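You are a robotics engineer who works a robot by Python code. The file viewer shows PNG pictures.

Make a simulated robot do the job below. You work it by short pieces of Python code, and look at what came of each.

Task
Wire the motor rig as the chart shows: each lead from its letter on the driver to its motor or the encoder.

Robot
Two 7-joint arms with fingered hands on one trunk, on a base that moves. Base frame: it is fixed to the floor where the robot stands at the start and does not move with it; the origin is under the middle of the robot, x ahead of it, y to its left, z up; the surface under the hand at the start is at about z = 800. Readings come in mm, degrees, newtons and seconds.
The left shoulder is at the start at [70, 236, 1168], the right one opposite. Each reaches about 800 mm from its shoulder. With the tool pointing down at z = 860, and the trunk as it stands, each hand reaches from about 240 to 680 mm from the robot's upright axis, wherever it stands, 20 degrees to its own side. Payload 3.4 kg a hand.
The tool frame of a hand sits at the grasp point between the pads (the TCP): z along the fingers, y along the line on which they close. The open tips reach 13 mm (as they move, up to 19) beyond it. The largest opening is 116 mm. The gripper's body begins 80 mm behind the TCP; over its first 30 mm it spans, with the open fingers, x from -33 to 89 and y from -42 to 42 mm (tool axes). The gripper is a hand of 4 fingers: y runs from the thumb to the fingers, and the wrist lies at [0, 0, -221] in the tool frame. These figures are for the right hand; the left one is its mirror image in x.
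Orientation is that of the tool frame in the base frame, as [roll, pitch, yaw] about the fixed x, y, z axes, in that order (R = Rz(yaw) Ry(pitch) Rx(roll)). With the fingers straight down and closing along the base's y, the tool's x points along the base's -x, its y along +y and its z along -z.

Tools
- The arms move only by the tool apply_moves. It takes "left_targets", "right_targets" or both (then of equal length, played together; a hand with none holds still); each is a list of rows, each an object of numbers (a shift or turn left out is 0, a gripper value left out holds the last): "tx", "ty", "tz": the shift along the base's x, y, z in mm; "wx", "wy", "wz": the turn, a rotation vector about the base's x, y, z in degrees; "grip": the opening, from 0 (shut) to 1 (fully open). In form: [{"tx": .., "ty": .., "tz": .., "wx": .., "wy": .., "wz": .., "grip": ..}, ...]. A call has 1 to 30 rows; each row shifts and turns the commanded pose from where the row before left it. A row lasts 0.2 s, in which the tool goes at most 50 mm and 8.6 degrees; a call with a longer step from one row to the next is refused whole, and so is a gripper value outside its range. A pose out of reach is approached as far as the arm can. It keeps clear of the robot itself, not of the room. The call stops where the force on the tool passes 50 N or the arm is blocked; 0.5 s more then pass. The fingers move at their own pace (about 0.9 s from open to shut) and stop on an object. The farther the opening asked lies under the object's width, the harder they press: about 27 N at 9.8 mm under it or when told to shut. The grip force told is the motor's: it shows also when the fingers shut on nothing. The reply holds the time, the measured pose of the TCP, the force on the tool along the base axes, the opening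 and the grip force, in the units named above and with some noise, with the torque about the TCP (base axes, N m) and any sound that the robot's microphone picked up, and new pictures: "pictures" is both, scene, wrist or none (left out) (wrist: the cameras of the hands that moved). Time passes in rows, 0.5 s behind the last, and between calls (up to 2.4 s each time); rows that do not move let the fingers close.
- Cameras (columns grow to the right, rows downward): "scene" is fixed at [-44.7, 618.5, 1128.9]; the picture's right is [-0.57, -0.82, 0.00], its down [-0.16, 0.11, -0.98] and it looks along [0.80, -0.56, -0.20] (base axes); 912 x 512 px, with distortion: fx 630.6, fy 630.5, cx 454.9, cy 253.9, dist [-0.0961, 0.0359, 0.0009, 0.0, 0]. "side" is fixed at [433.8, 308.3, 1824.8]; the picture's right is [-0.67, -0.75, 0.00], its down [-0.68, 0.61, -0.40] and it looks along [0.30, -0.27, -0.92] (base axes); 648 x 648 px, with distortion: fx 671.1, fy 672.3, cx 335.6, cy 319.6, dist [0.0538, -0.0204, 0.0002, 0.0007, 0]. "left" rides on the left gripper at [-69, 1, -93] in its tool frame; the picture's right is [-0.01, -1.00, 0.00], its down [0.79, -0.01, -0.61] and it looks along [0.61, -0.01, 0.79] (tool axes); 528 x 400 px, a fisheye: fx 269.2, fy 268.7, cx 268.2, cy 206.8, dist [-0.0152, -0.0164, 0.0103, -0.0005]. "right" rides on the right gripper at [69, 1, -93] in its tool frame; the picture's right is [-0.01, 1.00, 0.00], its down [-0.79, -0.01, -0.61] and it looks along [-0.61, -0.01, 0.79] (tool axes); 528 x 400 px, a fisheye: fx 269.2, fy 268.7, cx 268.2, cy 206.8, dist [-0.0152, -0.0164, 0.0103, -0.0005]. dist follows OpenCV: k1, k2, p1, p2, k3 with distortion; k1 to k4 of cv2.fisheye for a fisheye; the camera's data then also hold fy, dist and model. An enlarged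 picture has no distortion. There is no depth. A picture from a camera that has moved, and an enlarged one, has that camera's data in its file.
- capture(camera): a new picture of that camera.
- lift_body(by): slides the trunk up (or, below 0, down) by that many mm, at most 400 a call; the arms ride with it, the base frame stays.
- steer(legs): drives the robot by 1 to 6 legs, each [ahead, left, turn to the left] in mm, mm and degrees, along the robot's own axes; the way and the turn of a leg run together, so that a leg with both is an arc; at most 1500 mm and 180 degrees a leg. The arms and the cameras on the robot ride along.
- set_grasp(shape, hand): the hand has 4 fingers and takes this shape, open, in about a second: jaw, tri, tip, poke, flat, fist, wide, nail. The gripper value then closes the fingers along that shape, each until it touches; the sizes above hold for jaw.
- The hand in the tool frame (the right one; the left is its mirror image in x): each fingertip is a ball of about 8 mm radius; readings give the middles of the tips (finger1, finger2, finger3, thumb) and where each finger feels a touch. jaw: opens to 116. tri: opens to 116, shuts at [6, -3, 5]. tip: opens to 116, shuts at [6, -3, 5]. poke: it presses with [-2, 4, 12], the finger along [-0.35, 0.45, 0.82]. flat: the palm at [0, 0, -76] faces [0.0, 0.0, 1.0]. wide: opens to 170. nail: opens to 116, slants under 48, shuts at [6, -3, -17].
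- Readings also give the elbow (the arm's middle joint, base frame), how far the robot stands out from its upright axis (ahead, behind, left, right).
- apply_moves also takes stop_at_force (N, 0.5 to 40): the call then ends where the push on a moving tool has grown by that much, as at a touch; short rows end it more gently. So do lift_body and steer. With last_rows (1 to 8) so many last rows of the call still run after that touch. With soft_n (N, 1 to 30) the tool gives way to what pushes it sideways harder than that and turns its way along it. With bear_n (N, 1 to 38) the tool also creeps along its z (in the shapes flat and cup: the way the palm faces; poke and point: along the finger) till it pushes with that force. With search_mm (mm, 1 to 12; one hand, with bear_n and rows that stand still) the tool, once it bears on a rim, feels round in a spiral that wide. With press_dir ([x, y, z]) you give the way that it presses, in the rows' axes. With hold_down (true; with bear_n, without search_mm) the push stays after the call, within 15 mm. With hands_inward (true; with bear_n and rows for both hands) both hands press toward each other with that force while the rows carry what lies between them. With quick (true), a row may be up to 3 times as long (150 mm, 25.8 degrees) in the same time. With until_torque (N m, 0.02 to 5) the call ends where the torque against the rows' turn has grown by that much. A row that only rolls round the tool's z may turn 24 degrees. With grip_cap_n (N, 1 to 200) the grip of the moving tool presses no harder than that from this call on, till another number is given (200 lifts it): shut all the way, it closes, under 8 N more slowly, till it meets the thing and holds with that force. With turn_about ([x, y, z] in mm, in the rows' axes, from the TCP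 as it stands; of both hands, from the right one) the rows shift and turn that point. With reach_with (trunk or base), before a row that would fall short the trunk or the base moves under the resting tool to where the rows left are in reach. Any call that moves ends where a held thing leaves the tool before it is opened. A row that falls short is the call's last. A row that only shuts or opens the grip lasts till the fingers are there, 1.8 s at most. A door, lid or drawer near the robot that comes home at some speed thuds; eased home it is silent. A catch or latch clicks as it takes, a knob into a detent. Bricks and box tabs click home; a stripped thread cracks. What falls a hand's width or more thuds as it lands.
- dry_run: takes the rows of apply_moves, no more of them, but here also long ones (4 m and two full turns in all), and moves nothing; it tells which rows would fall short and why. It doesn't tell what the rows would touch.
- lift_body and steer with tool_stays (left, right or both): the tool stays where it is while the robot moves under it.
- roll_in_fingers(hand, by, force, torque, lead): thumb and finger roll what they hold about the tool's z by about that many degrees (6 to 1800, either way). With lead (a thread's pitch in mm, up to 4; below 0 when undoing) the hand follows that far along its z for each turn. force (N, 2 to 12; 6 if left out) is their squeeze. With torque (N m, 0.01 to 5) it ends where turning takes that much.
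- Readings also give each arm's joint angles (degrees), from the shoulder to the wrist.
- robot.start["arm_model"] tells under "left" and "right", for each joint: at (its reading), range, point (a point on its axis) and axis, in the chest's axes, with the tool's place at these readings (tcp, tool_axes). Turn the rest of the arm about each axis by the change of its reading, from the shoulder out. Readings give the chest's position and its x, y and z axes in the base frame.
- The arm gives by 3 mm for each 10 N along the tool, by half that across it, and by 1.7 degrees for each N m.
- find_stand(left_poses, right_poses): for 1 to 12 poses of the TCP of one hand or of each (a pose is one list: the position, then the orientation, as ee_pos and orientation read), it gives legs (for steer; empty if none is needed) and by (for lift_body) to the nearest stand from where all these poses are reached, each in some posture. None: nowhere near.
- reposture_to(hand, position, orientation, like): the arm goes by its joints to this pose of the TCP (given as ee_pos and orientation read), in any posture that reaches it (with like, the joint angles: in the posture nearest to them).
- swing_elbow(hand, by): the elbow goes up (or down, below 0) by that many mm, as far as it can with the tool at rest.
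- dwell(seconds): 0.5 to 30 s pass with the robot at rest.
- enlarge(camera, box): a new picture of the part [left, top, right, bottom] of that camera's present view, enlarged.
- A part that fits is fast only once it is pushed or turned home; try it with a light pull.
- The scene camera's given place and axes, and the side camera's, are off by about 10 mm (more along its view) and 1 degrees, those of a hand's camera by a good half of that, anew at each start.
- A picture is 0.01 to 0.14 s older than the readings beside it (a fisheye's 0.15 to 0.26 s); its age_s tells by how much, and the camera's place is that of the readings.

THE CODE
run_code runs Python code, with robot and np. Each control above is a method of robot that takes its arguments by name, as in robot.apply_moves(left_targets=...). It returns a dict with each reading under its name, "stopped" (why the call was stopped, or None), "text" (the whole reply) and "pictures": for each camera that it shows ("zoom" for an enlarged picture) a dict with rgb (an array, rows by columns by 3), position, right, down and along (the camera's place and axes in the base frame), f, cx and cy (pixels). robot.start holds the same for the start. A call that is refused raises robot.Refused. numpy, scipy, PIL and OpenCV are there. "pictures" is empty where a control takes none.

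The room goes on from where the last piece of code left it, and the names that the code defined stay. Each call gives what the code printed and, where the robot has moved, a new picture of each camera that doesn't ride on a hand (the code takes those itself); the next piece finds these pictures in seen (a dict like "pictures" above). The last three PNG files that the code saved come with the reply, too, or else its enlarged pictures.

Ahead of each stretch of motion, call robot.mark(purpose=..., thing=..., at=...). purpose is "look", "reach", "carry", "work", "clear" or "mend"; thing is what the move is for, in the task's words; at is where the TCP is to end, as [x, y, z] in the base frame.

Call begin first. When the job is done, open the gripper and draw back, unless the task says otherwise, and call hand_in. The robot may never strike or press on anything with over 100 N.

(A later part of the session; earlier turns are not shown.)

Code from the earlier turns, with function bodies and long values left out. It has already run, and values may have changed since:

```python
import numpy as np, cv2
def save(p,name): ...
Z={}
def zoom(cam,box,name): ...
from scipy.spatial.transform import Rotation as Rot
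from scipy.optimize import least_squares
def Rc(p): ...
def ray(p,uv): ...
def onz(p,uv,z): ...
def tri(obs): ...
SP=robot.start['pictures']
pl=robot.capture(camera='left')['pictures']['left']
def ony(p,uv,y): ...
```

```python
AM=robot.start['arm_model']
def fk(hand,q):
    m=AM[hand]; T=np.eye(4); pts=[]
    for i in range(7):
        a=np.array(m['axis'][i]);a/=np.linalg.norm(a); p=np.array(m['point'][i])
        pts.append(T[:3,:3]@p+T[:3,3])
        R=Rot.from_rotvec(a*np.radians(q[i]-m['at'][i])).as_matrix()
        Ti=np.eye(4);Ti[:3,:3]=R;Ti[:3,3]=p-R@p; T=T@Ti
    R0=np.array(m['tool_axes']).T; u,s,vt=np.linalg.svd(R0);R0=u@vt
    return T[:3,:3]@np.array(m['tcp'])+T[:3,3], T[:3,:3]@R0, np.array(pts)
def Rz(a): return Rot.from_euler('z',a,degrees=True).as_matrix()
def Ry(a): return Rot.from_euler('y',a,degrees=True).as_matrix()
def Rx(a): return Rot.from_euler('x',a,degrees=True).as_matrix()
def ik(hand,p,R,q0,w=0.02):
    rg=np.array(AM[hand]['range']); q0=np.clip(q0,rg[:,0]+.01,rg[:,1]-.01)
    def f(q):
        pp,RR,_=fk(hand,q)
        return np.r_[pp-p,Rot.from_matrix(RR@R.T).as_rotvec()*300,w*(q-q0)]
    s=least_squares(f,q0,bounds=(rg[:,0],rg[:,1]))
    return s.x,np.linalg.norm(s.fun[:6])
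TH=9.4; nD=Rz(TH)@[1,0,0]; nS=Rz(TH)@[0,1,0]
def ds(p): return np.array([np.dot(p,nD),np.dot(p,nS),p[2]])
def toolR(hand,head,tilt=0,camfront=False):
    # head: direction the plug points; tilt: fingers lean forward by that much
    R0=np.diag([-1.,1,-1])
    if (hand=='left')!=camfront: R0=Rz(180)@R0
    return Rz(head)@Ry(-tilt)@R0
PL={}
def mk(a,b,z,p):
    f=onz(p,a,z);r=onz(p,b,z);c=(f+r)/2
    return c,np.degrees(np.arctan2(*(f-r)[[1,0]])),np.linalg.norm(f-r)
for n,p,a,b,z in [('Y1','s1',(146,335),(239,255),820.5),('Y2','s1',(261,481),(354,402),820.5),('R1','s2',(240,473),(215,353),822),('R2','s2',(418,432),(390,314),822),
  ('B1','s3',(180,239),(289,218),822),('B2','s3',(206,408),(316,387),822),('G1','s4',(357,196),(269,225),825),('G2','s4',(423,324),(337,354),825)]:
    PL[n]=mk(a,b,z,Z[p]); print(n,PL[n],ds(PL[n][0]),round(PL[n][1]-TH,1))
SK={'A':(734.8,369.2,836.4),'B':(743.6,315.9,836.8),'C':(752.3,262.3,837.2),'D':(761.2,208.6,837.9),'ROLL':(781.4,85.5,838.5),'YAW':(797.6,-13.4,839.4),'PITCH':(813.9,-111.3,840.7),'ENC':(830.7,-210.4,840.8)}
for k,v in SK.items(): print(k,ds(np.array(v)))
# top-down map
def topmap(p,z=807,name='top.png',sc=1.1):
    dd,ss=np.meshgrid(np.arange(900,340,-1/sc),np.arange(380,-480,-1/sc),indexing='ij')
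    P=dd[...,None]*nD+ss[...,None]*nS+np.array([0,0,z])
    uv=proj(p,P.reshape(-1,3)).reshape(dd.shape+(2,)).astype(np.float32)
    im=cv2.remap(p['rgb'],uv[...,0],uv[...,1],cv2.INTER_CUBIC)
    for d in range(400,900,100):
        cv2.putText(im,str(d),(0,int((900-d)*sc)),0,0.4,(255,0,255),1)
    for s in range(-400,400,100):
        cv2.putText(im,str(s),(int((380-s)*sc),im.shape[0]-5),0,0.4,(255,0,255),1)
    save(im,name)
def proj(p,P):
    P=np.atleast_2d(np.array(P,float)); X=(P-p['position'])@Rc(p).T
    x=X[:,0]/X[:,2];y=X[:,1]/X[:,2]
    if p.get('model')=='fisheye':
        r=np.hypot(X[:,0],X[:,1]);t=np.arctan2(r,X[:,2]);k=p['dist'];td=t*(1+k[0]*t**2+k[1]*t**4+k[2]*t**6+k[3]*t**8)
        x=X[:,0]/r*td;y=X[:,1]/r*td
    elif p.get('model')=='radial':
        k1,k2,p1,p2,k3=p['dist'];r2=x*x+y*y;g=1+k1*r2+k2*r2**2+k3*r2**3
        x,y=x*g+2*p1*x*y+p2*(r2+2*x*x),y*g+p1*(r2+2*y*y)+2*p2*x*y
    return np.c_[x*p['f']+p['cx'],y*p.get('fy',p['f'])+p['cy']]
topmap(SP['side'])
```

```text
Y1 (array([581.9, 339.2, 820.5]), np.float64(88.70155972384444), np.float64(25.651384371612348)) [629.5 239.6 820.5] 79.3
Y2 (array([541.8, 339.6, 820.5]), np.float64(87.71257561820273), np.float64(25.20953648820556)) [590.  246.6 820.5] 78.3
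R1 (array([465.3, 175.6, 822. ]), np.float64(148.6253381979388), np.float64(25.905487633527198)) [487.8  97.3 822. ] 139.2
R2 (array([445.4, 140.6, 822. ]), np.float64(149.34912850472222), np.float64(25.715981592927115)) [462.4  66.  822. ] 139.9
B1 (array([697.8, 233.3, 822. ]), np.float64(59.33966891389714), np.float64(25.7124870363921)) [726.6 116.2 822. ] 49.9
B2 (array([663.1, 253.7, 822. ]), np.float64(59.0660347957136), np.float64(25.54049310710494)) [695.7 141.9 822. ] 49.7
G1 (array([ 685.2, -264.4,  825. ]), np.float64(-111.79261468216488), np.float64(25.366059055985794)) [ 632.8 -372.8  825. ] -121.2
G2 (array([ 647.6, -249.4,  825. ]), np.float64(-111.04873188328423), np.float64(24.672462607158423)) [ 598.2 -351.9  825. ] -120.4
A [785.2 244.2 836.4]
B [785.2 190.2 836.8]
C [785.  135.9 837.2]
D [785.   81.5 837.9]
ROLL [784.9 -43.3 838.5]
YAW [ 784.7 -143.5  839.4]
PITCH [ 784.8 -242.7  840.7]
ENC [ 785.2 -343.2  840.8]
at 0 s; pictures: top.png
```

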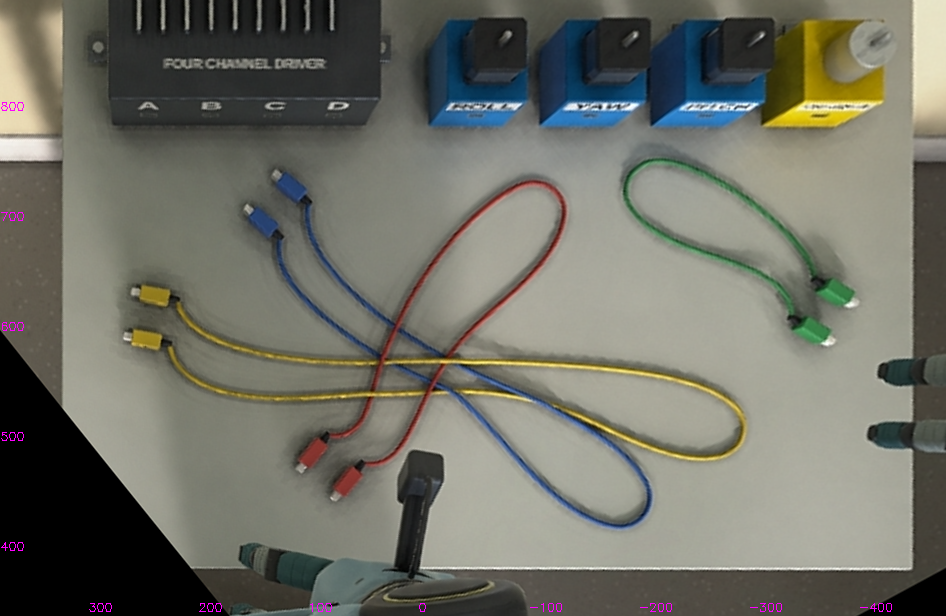

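```python
def ond(p,uv,d):
    o,r=ray(p,uv); return o+r*(d-o@nD)/(r@nD)
def ons(p,uv,s):
    o,r=ray(p,uv); return o+r*(s-o@nS)/(r@nS)
for z in (150,250,350):
    print(z,[onz(Z['l1'],uv,z) for uv in [(185,188),(64,270),(305,260),(120,355),(232,357)]])
for d in (400,420,440):
    print('FR leg',d,[ds(ond(Z['z8'],uv,d)) for uv in [(700,362),(711,350),(695,510)]])
for s in (300,280):
    print('BL leg',s,[ds(ons(Z['z8'],uv,s)) for uv in [(98,380),(112,400),(145,450)]])
print(ds(onz(Z['z8'],(700,362),700)),ds(onz(Z['z8'],(676,372),700)))
def evalp(hand,stand,seq,lift=0,q0=None,pr=True):
    d0,s0,h0=stand; q=np.array(AM[hand]['at']) if q0 is None else q0
    for nm,(d,s,z),head,tilt,cf in seq:
        p=Rz(-h0)@np.array([d-d0,s-s0,z-1168-lift]); R=Rz(-h0)@toolR(hand,head,tilt,cf)
        q,e=ik(hand,p,R,q)
        if pr: print(hand,nm,q,'err %.1f'%e,'elbow',fk(hand,q)[2][3]+[d0,s0,1168+lift])
    return q
st=(230,-30,0)
for tilt in (0,25):
    print('tilt',tilt)
    evalp('left',st,[('Y1',(630,240,812),79,tilt,True),('A',(768,244,838),0,tilt,True),('B2',(696,142,812),50,tilt,True),('B',(768,190,838),0,tilt,True),('R1',(488,97,812),139,tilt,True),('C',(768,136,838),0,tilt,True)])
    evalp('right',st,[('R2',(462,66,812),139,tilt,False),('YAW',(768,-143,838),0,tilt,False),('Y2',(590,247,812),79,tilt,False),('ENC',(768,-343,838),0,tilt,False),('B1',(727,116,812),50,tilt,False),('PITCH',(768,-243,838),0,tilt,False),('D',(768,82,838),0,tilt,False)])
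```

```text
150 [array([231.4,   1.7, 150. ]), array([ 82.1, 222. , 150. ]), array([ 106.2, -246.4,  150. ]), array([-100. ,  103.7,  150. ]), array([-102.4, -139.7,  150. ])]
250 [array([250.9,  18.1, 250. ]), array([115.3, 218.1, 250. ]), array([ 137.2, -207.1,  250. ]), array([-50. , 110.7, 250. ]), array([ -52.1, -110.3,  250. ])]
350 [array([270.3,  34.5, 350. ]), array([148.5, 214.1, 350. ]), array([ 168.2, -167.8,  350. ]), array([ -0. , 117.7, 350. ]), array([ -1.9, -80.9, 350. ])]
FR leg 400 [array([ 400. , -324.4,  742.7]), array([ 400. , -362.4,  750.1]), array([ 400. , -360.8,  489.9])]
FR leg 420 [array([ 420. , -379.4,  720.2]), array([ 420. , -419.6,  728. ]), array([ 420. , -417.8,  452.7])]
FR leg 440 [array([ 440. , -434.3,  697.7]), array([ 440. , -476.7,  705.9]), array([ 440. , -474.9,  415.5])]
BL leg 300 [array([974.4, 300. , 727.1]), array([929.1, 300. , 713. ]), array([833.3, 300. , 678.9])]
BL leg 280 [array([1032.2,  280. ,  701.8]), array([984. , 280. , 686.8]), array([882.2, 280. , 650.5])]
[ 438.  -428.7  700. ] [ 448.1 -363.9  700. ]
tilt 0
left Y1 [  70.9   66.6  -93.5  114.5 -105.9   74.3   39.3] err 0.0 elbow [ 423.4  445.6 1123. ]
left A [ 77.2  45.7 -90.7  77.8 -96.6  78.7 -57.1] err 0.0 elbow [ 503.1  381.4 1122. ]
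left B2 [  71.    42.8  -89.8   96.9 -105.4   79.2   15.5] err 0.0 elbow [ 504.9  370.8 1097.5]
left B [ 75.8  39.5 -88.5  78.3 -99.2  80.6 -50.6] err 0.0 elbow [ 519.2  357.7 1113.6]
left R1 [  32.9   48.2  -69.7  138.8 -132.4   99.2  129.2] err 0.0 elbow [ 415.5  391.6 1004.1]
left C [  64.2   30.4  -70.5   76.6 -112.6   90.3  -47.7] err 0.0 elbow [ 525.7  320.9 1069. ]
right R2 [  82.    -6.6 -109.8  105.7 -103.    74.2   66.4] err 0.0 elbow [ 561.4 -208.2 1122. ]
right YAW [  84.5   23.3 -102.1   72.6  -90.5   75.1  139.9] err 0.0 elbow [ 557.2 -348.7 1137.9]
right Y2 [  64.4  -23.   -90.    59.9 -115.9   79.4   94.6] err 67.9 elbow [ 513.8 -133.  1064.9]
right ENC [  66.2   48.3  -73.7   76.2 -104.7   84.7  116.4] err 0.0 elbow [ 485.6 -452.1 1094.4]
right B1 [  72.2  -23.   -89.9   32.1 -104.8   78.2   96.4] err 17.2 elbow [ 525.8 -133.  1095.5]
right PITCH [  72.5   38.4  -83.5   78.2 -102.4   83.   129.8] err 0.0 elbow [ 519.2 -413.8 1102.2]
right D [ 76.6 -23.  -89.9  23.8 -99.9  79.3 137.6] err 16.1 elbow [ 530.8 -133.  1113.4]
tilt 25
left Y1 [  70.3   52.3  -97.5  115.7 -125.1   95.9   57.1] err 0.0 elbow [ 473.9  405.  1101.4]
left A [  78.7   60.5  -99.5  103.9 -121.5   56.6  -35.3] err 0.0 elbow [ 451.9  429.9 1133. ]
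left B2 [  71.1   35.8  -96.7  105.1 -130.6   91.3   34.6] err 0.0 elbow [ 521.5  342.5 1088.6]
left B [  77.7   53.   -98.2  104.4 -124.7   61.1  -27.7] err 0.0 elbow [ 478.7  407.2 1125. ]
left R1 [ 69.2  33.1 -99.9 117.5 -97.3  97.2 136.8] err 0.0 elbow [ 523.7  331.4 1077.6]
left C [  96.4   39.4 -121.3  102.8 -118.6   53.5  -12.9] err 0.0 elbow [ 523.6  360.5 1179.5]
right R2 [  69.9   11.7 -101.6  106.6  -95.6   63.    44.1] err 0.0 elbow [ 551.7 -294.3 1069.4]
right YAW [  62.    34.9  -79.3   99.2 -135.9   76.9  155.6] err 0.0 elbow [ 511.7 -399.8 1060.6]
right Y2 [  58.8  -21.1  -88.2   60.7 -123.1   62.2   93.6] err 0.0 elbow [ 506.9 -141.1 1042.8]
right ENC [  56.2   64.4  -72.2  102.4 -123.5   61.3  132.8] err 0.0 elbow [ 420.4 -501.3 1096.3]
right B1 [  62.9   -1.4  -84.5   69.2 -126.8   62.6  112.9] err 0.0 elbow [ 541.1 -231.2 1047.2]
right PITCH [  57.9   51.1  -74.2  104.3 -131.8   70.5  145.6] err 0.0 elbow [ 464.9 -461.8 1072.5]
right D [  65.   -10.3  -81.5   59.3 -141.    79.3  160.7] err 0.0 elbow [ 538.1 -189.7 1061.3]
at 0 s; pictures: none, as the robot has not moved
```

```python
ST=dict(robot.start)
def upd(r):
    global ST
    for k,v in r.items():
        if k not in('pictures',): ST[k]=v
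    return r
tgt=230*nD+(-15)*nS
x,y,h=ST['robot x, y, heading']
# arc leg: displacement of a leg = integral of rotating velocity
th=np.radians(TH-h); M=np.array([[np.sin(th),-(1-np.cos(th))],[1-np.cos(th),np.sin(th)]])/th
v=np.linalg.solve(M,(Rz(-h)@(tgt-[x,y,0]))[:2]); print(tgt,v)
robot.mark(purpose='reach',thing='yellow lead',at=[582,339,812])
r=upd(robot.steer(legs=[[float(v[0]),float(v[1]),TH-h]])); print(r['text'])
r=upd(robot.set_grasp(shape='tip',hand='left')); print(r['left_fingertips'],r['left_width'],r['left_shape'])
save(robot.capture(camera='left')['pictures']['left'],'l.png')
```

```text
[229.4  22.8   0. ] [231.4   9.4]
clock: 2.7
left_ee_pos: [564.7, 267.2, 1142.1]
left_orientation: [-180.0, 0.0, -170.0]
left_force: [0.5, -0.4, 0.6]
left_moment: [0.02, -0.02, 0.03]
left_width: 115.9
left_grip_force: 0.1
left_shape: jaw
left_fingertips: [[-18.6, 65.9, 5.0], [19.1, 66.3, 4.0], [18.8, -66.5, 4.8], [-19.7, -66.2, 4.9]]
left_joint angles: [106.3, 50.1, -70.7, 114.5, -65.6, 113.4, -18.5]
left_elbow: [411.7, 494.7, 1235.4]
right_ee_pos: [792.4, -50.9, 1159.8]
right_orientation: [-179.9, -0.1, -170.1]
right_force: [-0.2, -0.2, 0.0]
right_moment: [0.02, 0.03, 0.03]
right_width: 115.9
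right_grip_force: 0.1
right_shape: jaw
right_fingertips: [[19.0, 65.2, 4.9], [-19.8, 65.9, 4.9], [-18.9, -65.4, 5.3], [18.9, -66.6, 4.8]]
right_joint angles: [111.4, 27.3, -84.2, 64.8, -78.7, 111.9, 130.6]
right_elbow: [591.3, -249.5, 1263.9]
trunk travel left (down, up): [-675.0, 265.0]
robot x, y, heading: [228.4, 27.7, 9.9]
stands out: [591.0, 263.0, 498.0, 404.0]
chest position: [232.9, 30.6, 1168.3]
chest axes: [[0.9852, 0.1716, -0.0024], [-0.1716, 0.9852, -0.0002], [0.0023, 0.0006, 1.0]]
[[-18.6, 65.9, 5.0], [19.1, 66.3, 4.0], [18.8, -66.5, 4.8], [-19.7, -66.2, 4.9]] 115.9 tip
at 4 s; pictures: scene, side, l.png
```

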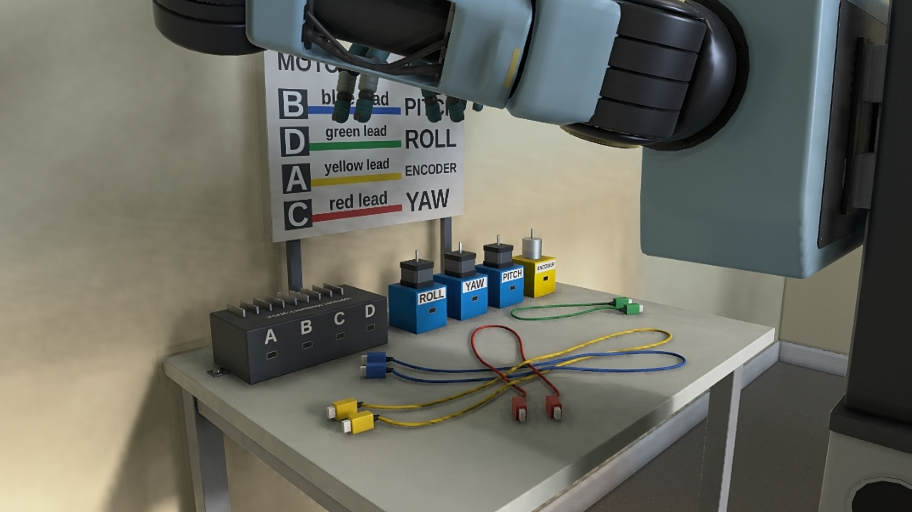

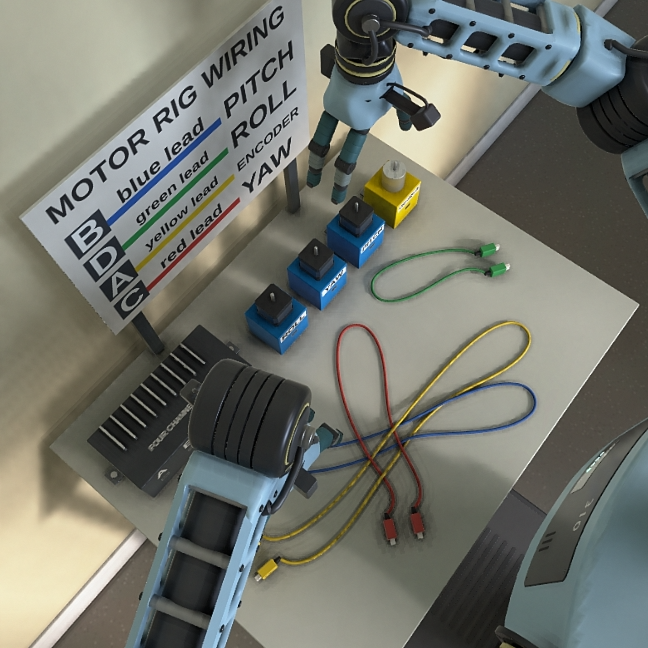

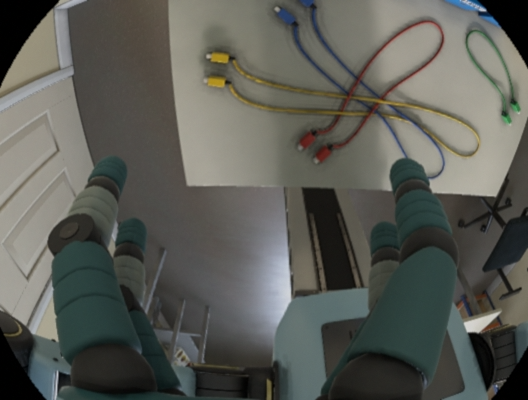

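```python
def pose(hand,r=None):
    r=r or ST
    return np.array(r[hand+'_ee_pos'],float),Rot.from_euler('xyz',r[hand+'_orientation'],degrees=True).as_matrix()
CMD={h:pose(h) for h in('left','right')}
def rows_path(p0,R0,wps,vmax=45,wmax=8.0,nmin=1,ease=True):
    # wps: list of (p,R); smooth time law along the polyline
    P=[np.array(p0,float)]+[np.array(w[0],float) for w in wps]; Rs=[R0]+[w[1] for w in wps]
    c=[max(np.linalg.norm(P[i+1]-P[i])/vmax,np.degrees(Rot.from_matrix(Rs[i+1]@Rs[i].T).magnitude())/wmax,1e-6) for i in range(len(wps))]
    cum=np.r_[0,np.cumsum(c)]; tot=cum[-1]
    if ease and tot>2:
        n=max(int(np.ceil(tot+1)),nmin); w=np.ones(n); w[0]=w[-1]=0.5
    else:
        n=max(int(np.ceil(tot-1e-6)),nmin); w=np.ones(n)
    ts=np.cumsum(w)/w.sum()*tot; out=[]
    for t in ts:
        i=min(np.searchsorted(cum,t-1e-9)-1,len(c)-1); i=max(i,0); a=(t-cum[i])/c[i]
        out.append((P[i]+a*(P[i+1]-P[i]),Rot.from_rotvec(a*Rot.from_matrix(Rs[i+1]@Rs[i].T).as_rotvec()).as_matrix()@Rs[i]))
    return out
def to_rows(p0,R0,poses,grips=None):
    rows=[];p,R=p0,R0
    for i,(pp,RR) in enumerate(poses):
        d=pp-p;w=Rot.from_matrix(RR@R.T).as_rotvec(degrees=True)
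        row=dict(tx=float(d[0]),ty=float(d[1]),tz=float(d[2]),wx=float(w[0]),wy=float(w[1]),wz=float(w[2]))
        if grips is not None and grips[i] is not None: row['grip']=float(grips[i])
        rows.append(row);p,R=pp,RR
    return rows
def brief(r,hand):
    print('t',r['clock'],'stopped',r['stopped'],'|',hand,r[hand+'_ee_pos'],r[hand+'_orientation'],'F',r[hand+'_force'],'M',r[hand+'_moment'],'w',r[hand+'_width'],'gf',r[hand+'_grip_force'])
    std=('clock','left_','right_','trunk travel','robot x','stands out','chest')
    for l in r['text'].split('\n'):
        if not l.startswith(std) or ('touch' in l) or 'mean' in l: print('   >',l)
def play(hand,poses,grips=None,dry=False,**kw):
    p0,R0=CMD[hand]; rows=to_rows(p0,R0,poses,grips)
    if dry:
        r=robot.dry_run(**{hand+'_targets':rows[:30]}); print(r['text']); return r
    for i in range(0,len(rows),30):
        r=upd(robot.apply_moves(**{hand+'_targets':rows[i:i+30]},**kw))
        if r['stopped']: break
    CMD[hand]=pose(hand) if (r['stopped'] or 'bear_n' in kw or 'soft_n' in kw) else poses[-1]
    brief(r,hand); return r
def go(hand,wps,grip=None,gfrom=0,vmax=45,wmax=8,nmin=1,ease=True,**kw):
    ps=rows_path(*CMD[hand],wps,vmax,wmax,nmin,ease)
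    g=None if grip is None else [grip if i>=gfrom*len(ps) else None for i in range(len(ps))]
    return play(hand,ps,g,**kw)
OBS=[]
def zoomat(cam,P,half,name,aspect=None):
    # enlarged picture round the 3D point P, half width in source pixels
    p=robot.capture(camera=cam)['pictures'][cam]; u,v=proj(p,P)[0]; H,W=p['rgb'].shape[:2]
    hy=half*(H/W if cam=='scene' else 1)
    u=np.clip(u,half,W-half);v=np.clip(v,hy,H-hy)
    z=zoom(cam,[int(u-half),int(v-hy),int(u+half),int(v+hy)],name); z['cam']=cam
    if cam in('left','right'): z['tool']=pose(cam)
    return z
for n in('Y1','R1','B1'): zoomat('left',PL[n][0]+[-15,0,-8],36,'l_'+n)
robot.mark(purpose='reach',thing='yellow lead',at=[582,339,812])
r=go('left',[(np.array([586,335,930.]),toolR('left',88.5,0,True))],grip=0.36)
print(r['left_fingertips'],r['left_joint angles'])
save(robot.capture(camera='left')['pictures']['left'],'l.png')
zoomat('scene',[586,335,930],130,'a');
```

```text
t 6.9 stopped None | left [584.6, 334.6, 930.3] [179.8, 0.0, -91.3] F [0.2, -0.4, 0.3] M [0.0, 0.01, 0.02] w 42.1 gf 0.2
   > left joints allow a turn about the tool's z of: [210.0, -120.0]
[[-19.8, 29.2, 4.2], [19.1, 29.5, 3.9], [19.4, -28.9, 4.7], [-18.8, -28.5, 4.9]] [88.5, 66.3, -91.4, 122.4, -92.0, 88.0, 44.8]
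at 7 s; pictures: scene, side, l_B1.png, l.png, a.png
```

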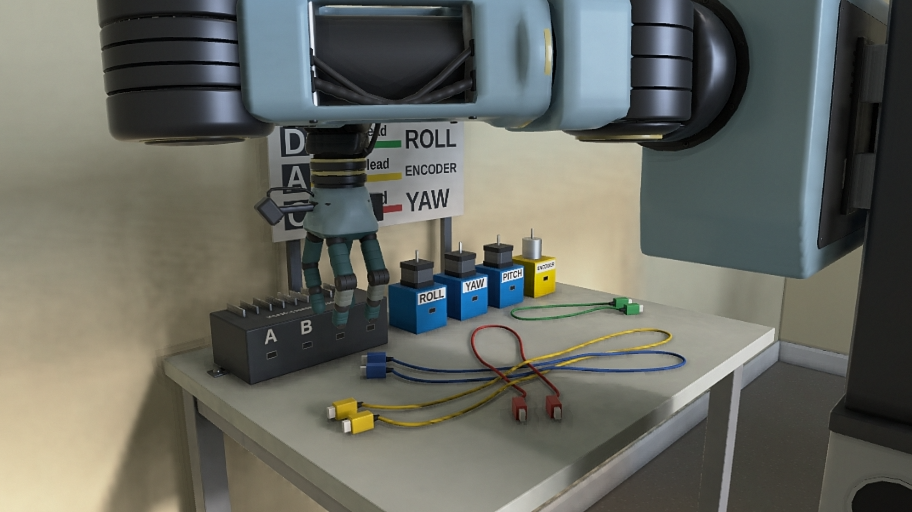

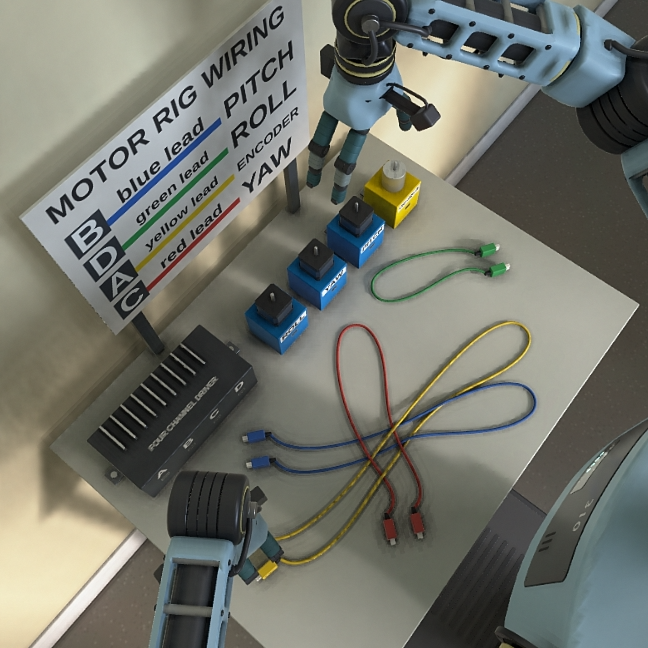

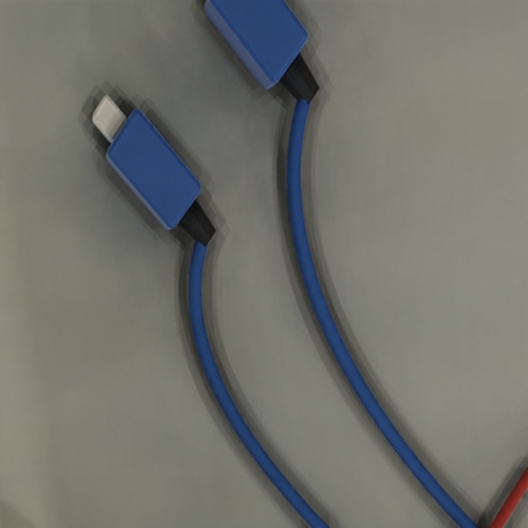

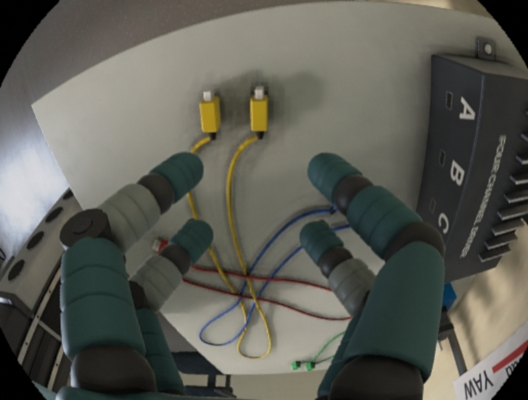

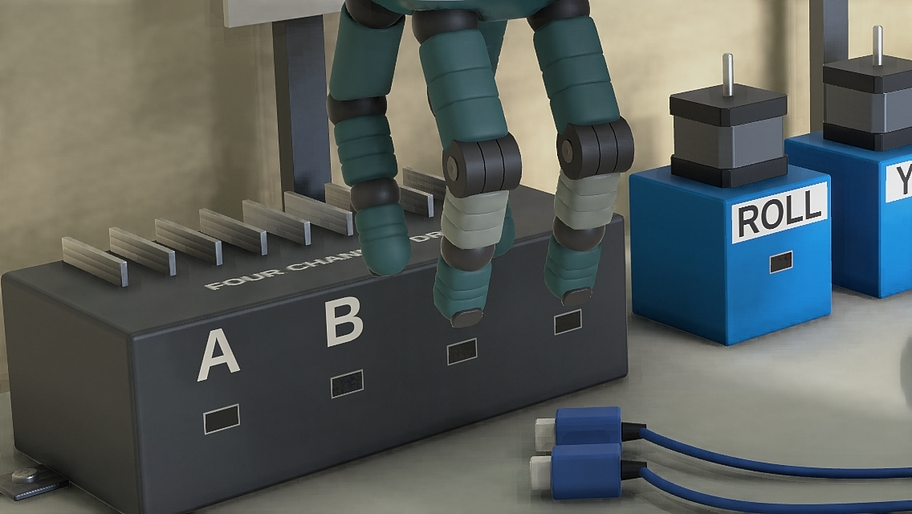

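```python
for i in range(4):
    r=robot.capture(camera='left'); p=r['pictures']['left']; print(list(r.keys())[:6],p['position'],p['along']*100,r.get('left_ee_pos'),r.get('left_orientation'))
zoomat('left',[562,339,812],50,'l2_Y')
zoomat('left',[740,320,837],75,'l2_drv')
z=zoom('left',[150,110,390,350],'l2_fing'); z['tool']=pose('left')
```

```text
['stopped', 'text', 'taken', 'pictures'] [ 587.3  403.9 1023. ] [ -1.2 -60.6 -79.5] None None
['stopped', 'text', 'taken', 'pictures'] [ 587.3  403.9 1023. ] [ -1.2 -60.6 -79.5] None None
['stopped', 'text', 'taken', 'pictures'] [ 587.3  403.9 1023. ] [ -1.2 -60.6 -79.5] None None
['stopped', 'text', 'taken', 'pictures'] [ 587.3  403.9 1023. ] [ -1.2 -60.6 -79.5] None None
at 7 s; pictures: l2_Y.png, l2_drv.png, l2_fing.png
```

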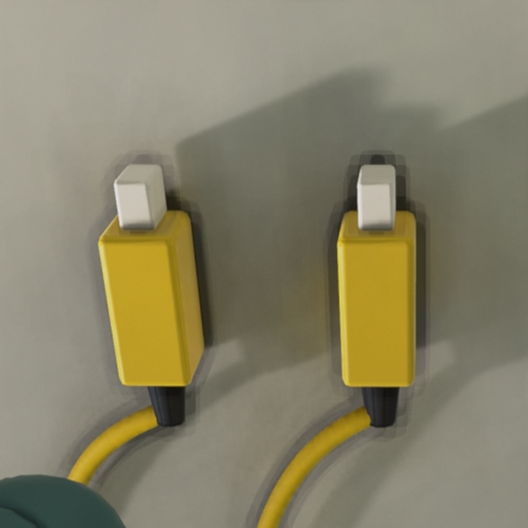

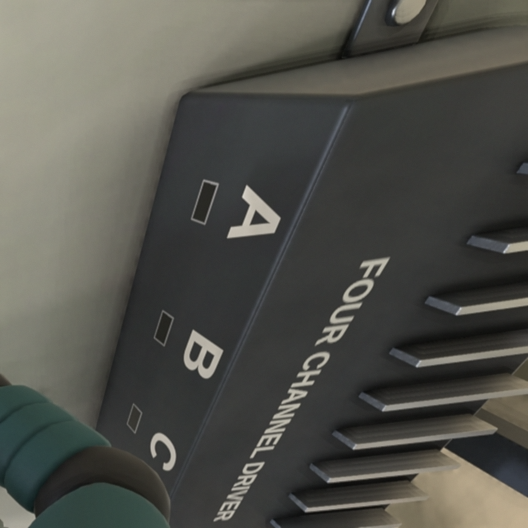

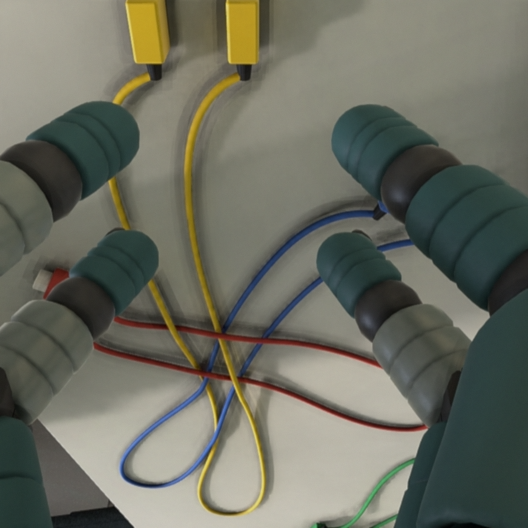

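```python
import itertools
from scipy.ndimage import map_coordinates, gaussian_filter
CAL={c:np.zeros(6) for c in('scene','side','left','right')}
def camof(p,cal=None,extra=None):
    c=(CAL[p['cam']] if cal is None else cal)
    if extra is not None: c=c+extra
    R=Rc(p); return np.array(p['position'])+R.T@c[:3], Rot.from_rotvec(np.radians(c[3:])).as_matrix()@R
def cal(p):
    o,R=camof(p); q=dict(p); q['position']=o; q['right'],q['down'],q['along']=R; return q
def pj(p,cam,P):
    X=(P-cam[0])@cam[1].T; return np.c_[X[:,0]/X[:,2]*p['f']+p['cx'],X[:,1]/X[:,2]*p['f']+p['cy']]
# plug frame: origin body centre, x to the tip, y wide way, z thin way
DIM=dict(L=26.,W=18.,T=13.,r=1.2,tl=8.,tw=12.,tt=6.5,tr=0.7)
def boxes(D): return {'body':(np.zeros(3),np.array([D['L'],D['W'],D['T']])/2,D['r']),'tip':(np.array([D['L']/2+D['tl']/2-1,0,0]),np.array([D['tl']/2+1,D['tw']/2,D['tt']/2]),D['tr'])}
def hits(o,P,c,h):
    d=P-o; 
    with np.errstate(all='ignore'):
        t1=(c-h-o)/d;t2=(c+h-o)/d
    tn=np.minimum(t1,t2).max(1);tf=np.maximum(t1,t2).min(1); return tn<tf,tn
def sil_samples(ol,D,part,n=10):
    c,h,r=boxes(D)[part]; hi=h-r; out=[]
    for ax in range(3):
        a,b=[i for i in range(3) if i!=ax]
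        for sa in(-1,1):
            for sb in(-1,1):
                if (sa*(ol[a]-c[a])>hi[a])==(sb*(ol[b]-c[b])>hi[b]): continue
                for t in np.linspace(-.85,.85,n):
                    k=np.zeros(3);k[ax]=t;k[a]=sa;k[b]=sb
                    P=c+k*hi; e=np.eye(3)[ax]; nn=np.cross(e,P-ol); nn/=np.linalg.norm(nn)
                    if nn[a]*sa+nn[b]*sb<0: nn=-nn
                    out.append(np.r_[k,nn])
    S=np.array(out); P=c+S[:,:3]*hi+S[:,3:]*r
    oc,oh,_=boxes(D)['tip' if part=='body' else 'body']
    hit,tn=hits(ol,P,oc,oh+0.4)
    keep=~(hit&(tn<1)) if part=='tip' else ~hit
    if part=='tip': keep&=P[:,0]>D['L']/2+0.8
    return S[keep]
def spts(S,D,part):
    c,h,r=boxes(D)[part]; return c+S[:,:3]*(h-r)+S[:,3:]*r
def colfeat(p,col):
    key='f'+col
    if key not in p:
        im=gaussian_filter(p['rgb'].astype(float),(0.8,0.8,0)); R,G,B=im[...,0],im[...,1],im[...,2]; s=R+G+B+30
        p[key]={'Y':((R+G)/2-B)/s*2.6,'R':(R-(G+B)/2)/s*3,'B':(B-R)/s*3.5*np.clip((B-G)/s*12,0,1),'G':(G-(R+B)/2)/s*3.5*np.clip((G-B)/s*10,0,1),'L':np.log(s)}[col]
    return p[key]
def edge_search(p,uv,nn,col,rng,mode):
    F=colfeat(p,col); ts=np.arange(-rng-3,rng+3.01,0.5)
    tt=np.c_[-nn[:,1],nn[:,0]]; V=0
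    for k in(-1.5,0,1.5):
        XY=(uv+tt*k)[:,None,:]+ts[None,:,None]*nn[:,None,:]
        V=V+map_coordinates(F,[XY[...,1],XY[...,0]],order=1,mode='nearest')/3
    H,W=F.shape; ins=(uv[:,0]>4)&(uv[:,0]<W-5)&(uv[:,1]>4)&(uv[:,1]<H-5)
    if mode=='ridge': G=V[:,6:-6]-(V[:,:-12]+V[:,12:])/2
    else:
        G=V[:,2:-10]-V[:,10:-2]
        if mode=='abs': G=np.abs(G)
    t=ts[6:-6]; G=G*(1-0.25*(t/max(rng,1))**2); i=G.argmax(1); g=G.max(1)
    j=np.clip(i,1,len(t)-2); a,b,c=[G[np.arange(len(i)),j+k] for k in(-1,0,1)]
    off=np.clip((a-c)/(2*(a-2*b+c)-1e-9),-1,1)*0.5
    ok=ins&(g>(0.12 if col!='L' else 0.07))&(i>0)&(i<len(t)-1)
    return uv+(t[j]+off)[:,None]*nn,ok
def meas_plug(p,cam,pos,R,col,D,rng_mm,shift=(0,0),parts=('body','tip')):
    ol=R.T@(cam[0]-pos); out=[]; sc=p['f']/((pos-cam[0])@cam[1][2])
    for part in parts:
        S=sil_samples(ol,D,part,10 if part=='body' else 7)
        if len(S)==0: continue
        P=spts(S,D,part)@R.T+pos
        uv=pj(p,cam,P); nn=pj(p,cam,P+S[:,3:]@R.T*0.1)-uv
        e=np.abs(S[:,:3])<0.99; tt=pj(p,cam,P+e.astype(float)@R.T*0.1)-uv; tt/=np.linalg.norm(tt,axis=1)[:,None]
        nn=nn-tt*(nn*tt).sum(1)[:,None]; nn/=np.linalg.norm(nn,axis=1)[:,None]
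        m,ok=edge_search(p,uv+shift,nn,col if part=='body' else 'L',max(3,rng_mm*sc),'fall' if part=='body' else 'abs')
        out.append((part,S[ok],m[ok],nn[ok],sc))
    return out
def shift_plug(p,cam,pos,R,col,D,rng_mm=12):
    c,h,r=boxes(D)['body']; P=np.array(list(itertools.product((-1,1),repeat=3)))*(h-0.4)@R.T+pos
    uv=pj(p,cam,P); sc=p['f']/((pos-cam[0])@cam[1][2]); H,W=p['rgb'].shape[:2]
    if uv.min()<-10 or uv[:,0].max()>W+10 or uv[:,1].max()>H+10: return None
    M=np.zeros((H,W),np.float32); cv2.fillConvexPoly(M,cv2.convexHull(uv.astype(np.int32)),1)
    F=(np.clip(colfeat(p,col),0.2,0.5)-0.35).astype(np.float32); k=int(rng_mm*sc)
    C=cv2.matchTemplate(cv2.copyMakeBorder(F,k,k,k,k,cv2.BORDER_CONSTANT,value=-.1),M,cv2.TM_CCORR)
    j,i=np.unravel_index(C.argmax(),C.shape); return np.array([i-k,j-k]),C.max()/M.sum()/0.15
# socket ring
SD=dict(w=14.,h=7.6)
def sock_S(n=8):
    o=[]
    for t in np.linspace(-.8,.8,n): o+= [[t,1,0,1],[t,-1,0,-1]]
    for t in np.linspace(-.7,.7,n-2): o+=[[1,t,1,0],[-1,t,-1,0]]
    return np.array(o)
def sock_P(S,c,th,sd): 
    ns=Rz(th)@[0,1,0]; return c+np.outer(S[:,0]*sd['w']/2,ns)+np.outer(S[:,1]*sd['h']/2,[0,0,1])
def meas_sock(p,cam,c,th,sd,rng_mm,shift=(0,0)):
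    S=sock_S(); P=sock_P(S,c,th,sd); uv=pj(p,cam,P); sc=p['f']/((c-cam[0])@cam[1][2])
    S2=S.copy(); S2[:,0]+=np.abs(S[:,3])*.01; S2[:,1]+=np.abs(S[:,2])*.01
    tt=pj(p,cam,sock_P(S2,c,th,sd))-uv; tt/=np.linalg.norm(tt,axis=1)[:,None]; nn=np.c_[-tt[:,1],tt[:,0]]
    m,ok=edge_search(p,uv+shift,nn,'L',max(2.5,rng_mm*sc),'ridge'); return S[ok],m[ok],nn[ok],sc
def shift_sock(p,cam,c,th,sd,rng_mm=10):
    uv=pj(p,cam,sock_P(np.array([[1,1],[1,-1],[-1,-1],[-1,1]]),c,th,sd)); H,W=p['rgb'].shape[:2]; sc=p['f']/((c-cam[0])@cam[1][2])
    if uv.min()<0 or uv[:,0].max()>W or uv[:,1].max()>H: return None
    M=np.zeros((H,W),np.float32); cv2.polylines(M,[(uv*16).astype(np.int32)],True,1,2,cv2.LINE_8,4)
    L=colfeat(p,'L'); F=np.clip(L-cv2.morphologyEx(L,cv2.MORPH_OPEN,np.ones((7,7))),0,0.3).astype(np.float32); k=int(rng_mm*sc)
    C=cv2.matchTemplate(cv2.copyMakeBorder(F,k,k,k,k,cv2.BORDER_CONSTANT,value=0),M,cv2.TM_CCORR)
    j,i=np.unravel_index(C.argmax(),C.shape); return np.array([i-k,j-k]),C.max()/M.sum()/0.3
for n,p in Z.items():
    if 'cam' not in p: p['cam']={'z':'scene','s':'side','r':'right','l':'left'}[n[0]]
SKp={k:np.array(v) for k,v in SK.items()}
zoomat('scene',(SKp['A']+SKp['B'])/2,50,'z_AB');zoomat('scene',(SKp['C']+SKp['D'])/2,50,'z_CD');zoomat('scene',(SKp['ROLL']+SKp['YAW'])/2,50,'z_RY');zoomat('scene',(SKp['PITCH']+SKp['ENC'])/2,50,'z_PE')
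zoomat('left',SKp['A'],35,'l2_A');zoomat('left',SKp['B'],35,'l2_B')
zoomat('right',SKp['YAW'],75,'r3_Y');zoomat('right',SKp['PITCH'],75,'r3_P');zoomat('right',SKp['D'],60,'r3_D')
PP={n:(v[0]-[0,0,9],Rz(v[1])@Rx(90)) for n,v in PL.items()}
for n,p in Z.items():
    cam=camof(p); o=[]
    for k,(pos,R) in PP.items():
        s=shift_plug(p,cam,pos,R,k[0],DIM) if (pos-cam[0])@cam[1][2]>30 else None
        if s: o.append('%s %s %.2f'%(k,s[0],s[1]))
    for k,c in SKp.items():
        s=shift_sock(p,cam,c,TH,SD) if (c-cam[0])@cam[1][2]>30 else None
        if s: o.append('%s %s %.2f'%(k,s[0],s[1]))
    print(n,o)
```

```text
z1 ['B1 [2 6] 1.00', 'B2 [5 2] 0.99', 'A [1 1] 0.80', 'B [2 0] 0.82', 'C [1 0] 0.83', 'D [0 1] 0.78']
z2 ['D [0 1] 0.81', 'ROLL [-2  0] 0.52', 'YAW [-2  0] 0.48', 'PITCH [-2  1] 0.46', 'ENC [-3  2] 0.10']
z3 ['Y1 [12  3] 0.89', 'Y2 [14  2] 0.87', 'B1 [2 5] 1.00', 'B2 [6 2] 1.00', 'B [2 1] 0.85']
z4 ['R1 [29  2] 0.51', 'R2 [28  0] 0.53']
z5 ['G1 [-19   2] 0.84', 'G2 [-23   2] 0.87']
z6 ['Y1 [26  4] 0.89', 'Y2 [30  4] 0.88']
s1 ['Y1 [-2 -1] 1.00', 'Y2 [-2  1] 1.00']
s2 ['R1 [ 1 -2] 0.98', 'R2 [ 2 -2] 0.98']
s3 ['B1 [-3  0] 0.98', 'B2 [-2  0] 0.98']
s4 ['G1 [0 1] 0.84', 'G2 [-1  1] 0.84']
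s5 []
s6 ['ROLL [ -9 -16] 0.83', 'YAW [-12 -12] 0.78', 'PITCH [ -5 -10] 0.78', 'ENC [ -7 -17] 0.57']
z7 ['A [4 4] 0.97', 'B [6 2] 0.98']
r1 ['YAW [12 12] 0.41', 'PITCH [-4 14] 0.43', 'ENC [ 9 15] 0.29']
r2 ['G1 [26 15] 0.88', 'G2 [25 19] 0.87']
s7 ['B1 [-2  0] 0.97', 'B2 [-1  0] 0.97', 'A [-3  1] 0.68', 'B [-12 -18] 0.76', 'C [-1 -1] 0.73', 'D [-1  1] 0.71']
l1 ['R2 [ -9 -10] 0.90']
l2 []
z8 ['Y1 [4 1] 0.86', 'Y2 [4 0] 0.82', 'R1 [ 3 -1] 0.41', 'R2 [3 0] 0.41', 'B1 [1 9] 0.99', 'B2 [ 2 -1] 0.96', 'G1 [0 1] 0.70', 'G2 [-4 -1] 0.52', 'A [0 0] 0.39', 'B [0 0] 0.43', 'C [0 0] 0.37', 'D [0 0] 0.30', 'ROLL [-6 -6] 0.34', 'YAW [-6 -6] 0.38', 'PITCH [-5 -5] 0.24', 'ENC [-5 -5] 0.16']
l_Y1 ['Y1 [-17 -16] 1.00', 'Y2 [-16 -16] 0.99']
l_R1 ['R1 [-16 -20] 0.95', 'R2 [-16 -19] 0.96']
l_B1 ['B2 [-13 -19] 0.94']
a ['B1 [2 5] 1.00', 'B2 [4 2] 0.99', 'A [1 1] 0.84', 'B [2 0] 0.83', 'C [1 0] 0.83', 'D [0 1] 0.77', 'ROLL [-1  0] 0.45']
l2_Y ['Y1 [-16   6] 0.90', 'Y2 [-17   5] 0.90']
l2_drv ['A [-7  3] 0.93', 'B [-8  3] 0.87', 'C [-8  1] 0.85', 'D [ 7 13] 0.04']
l2_fing ['R1 [-16  -9] -0.58', 'R2 [  1 -17] -0.95', 'B1 [-21 -21] -1.00', 'B2 [-22  21] -0.84']
z_AB ['A [4 2] 0.97', 'B [5 1] 0.98']
z_CD ['C [3 1] 0.97', 'D [2 2] 0.98']
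z_RY ['ROLL [-3  0] 0.80', 'YAW [-6  1] 0.75']
z_PE ['PITCH [-5  3] 0.72', 'ENC [-7  1] 0.25']
l2_A ['A [-14   6] 0.99']
l2_B ['B [-21   8] 1.00']
r3_Y ['ROLL [ 1 15] 0.69', 'YAW [14 17] 0.69', 'PITCH [10 17] 0.56']
r3_P ['YAW [14 16] 0.69', 'PITCH [16 16] 0.48', 'ENC [12 16] 0.35']
r3_D ['B1 [-7  4] 0.65', 'B2 [-9  4] 0.65', 'A [14  3] 0.53', 'B [14  5] 0.64', 'C [14  5] 0.58', 'D [14  8] 0.77']
at 7 s; pictures: r3_Y.png, r3_P.png, r3_D.png
```

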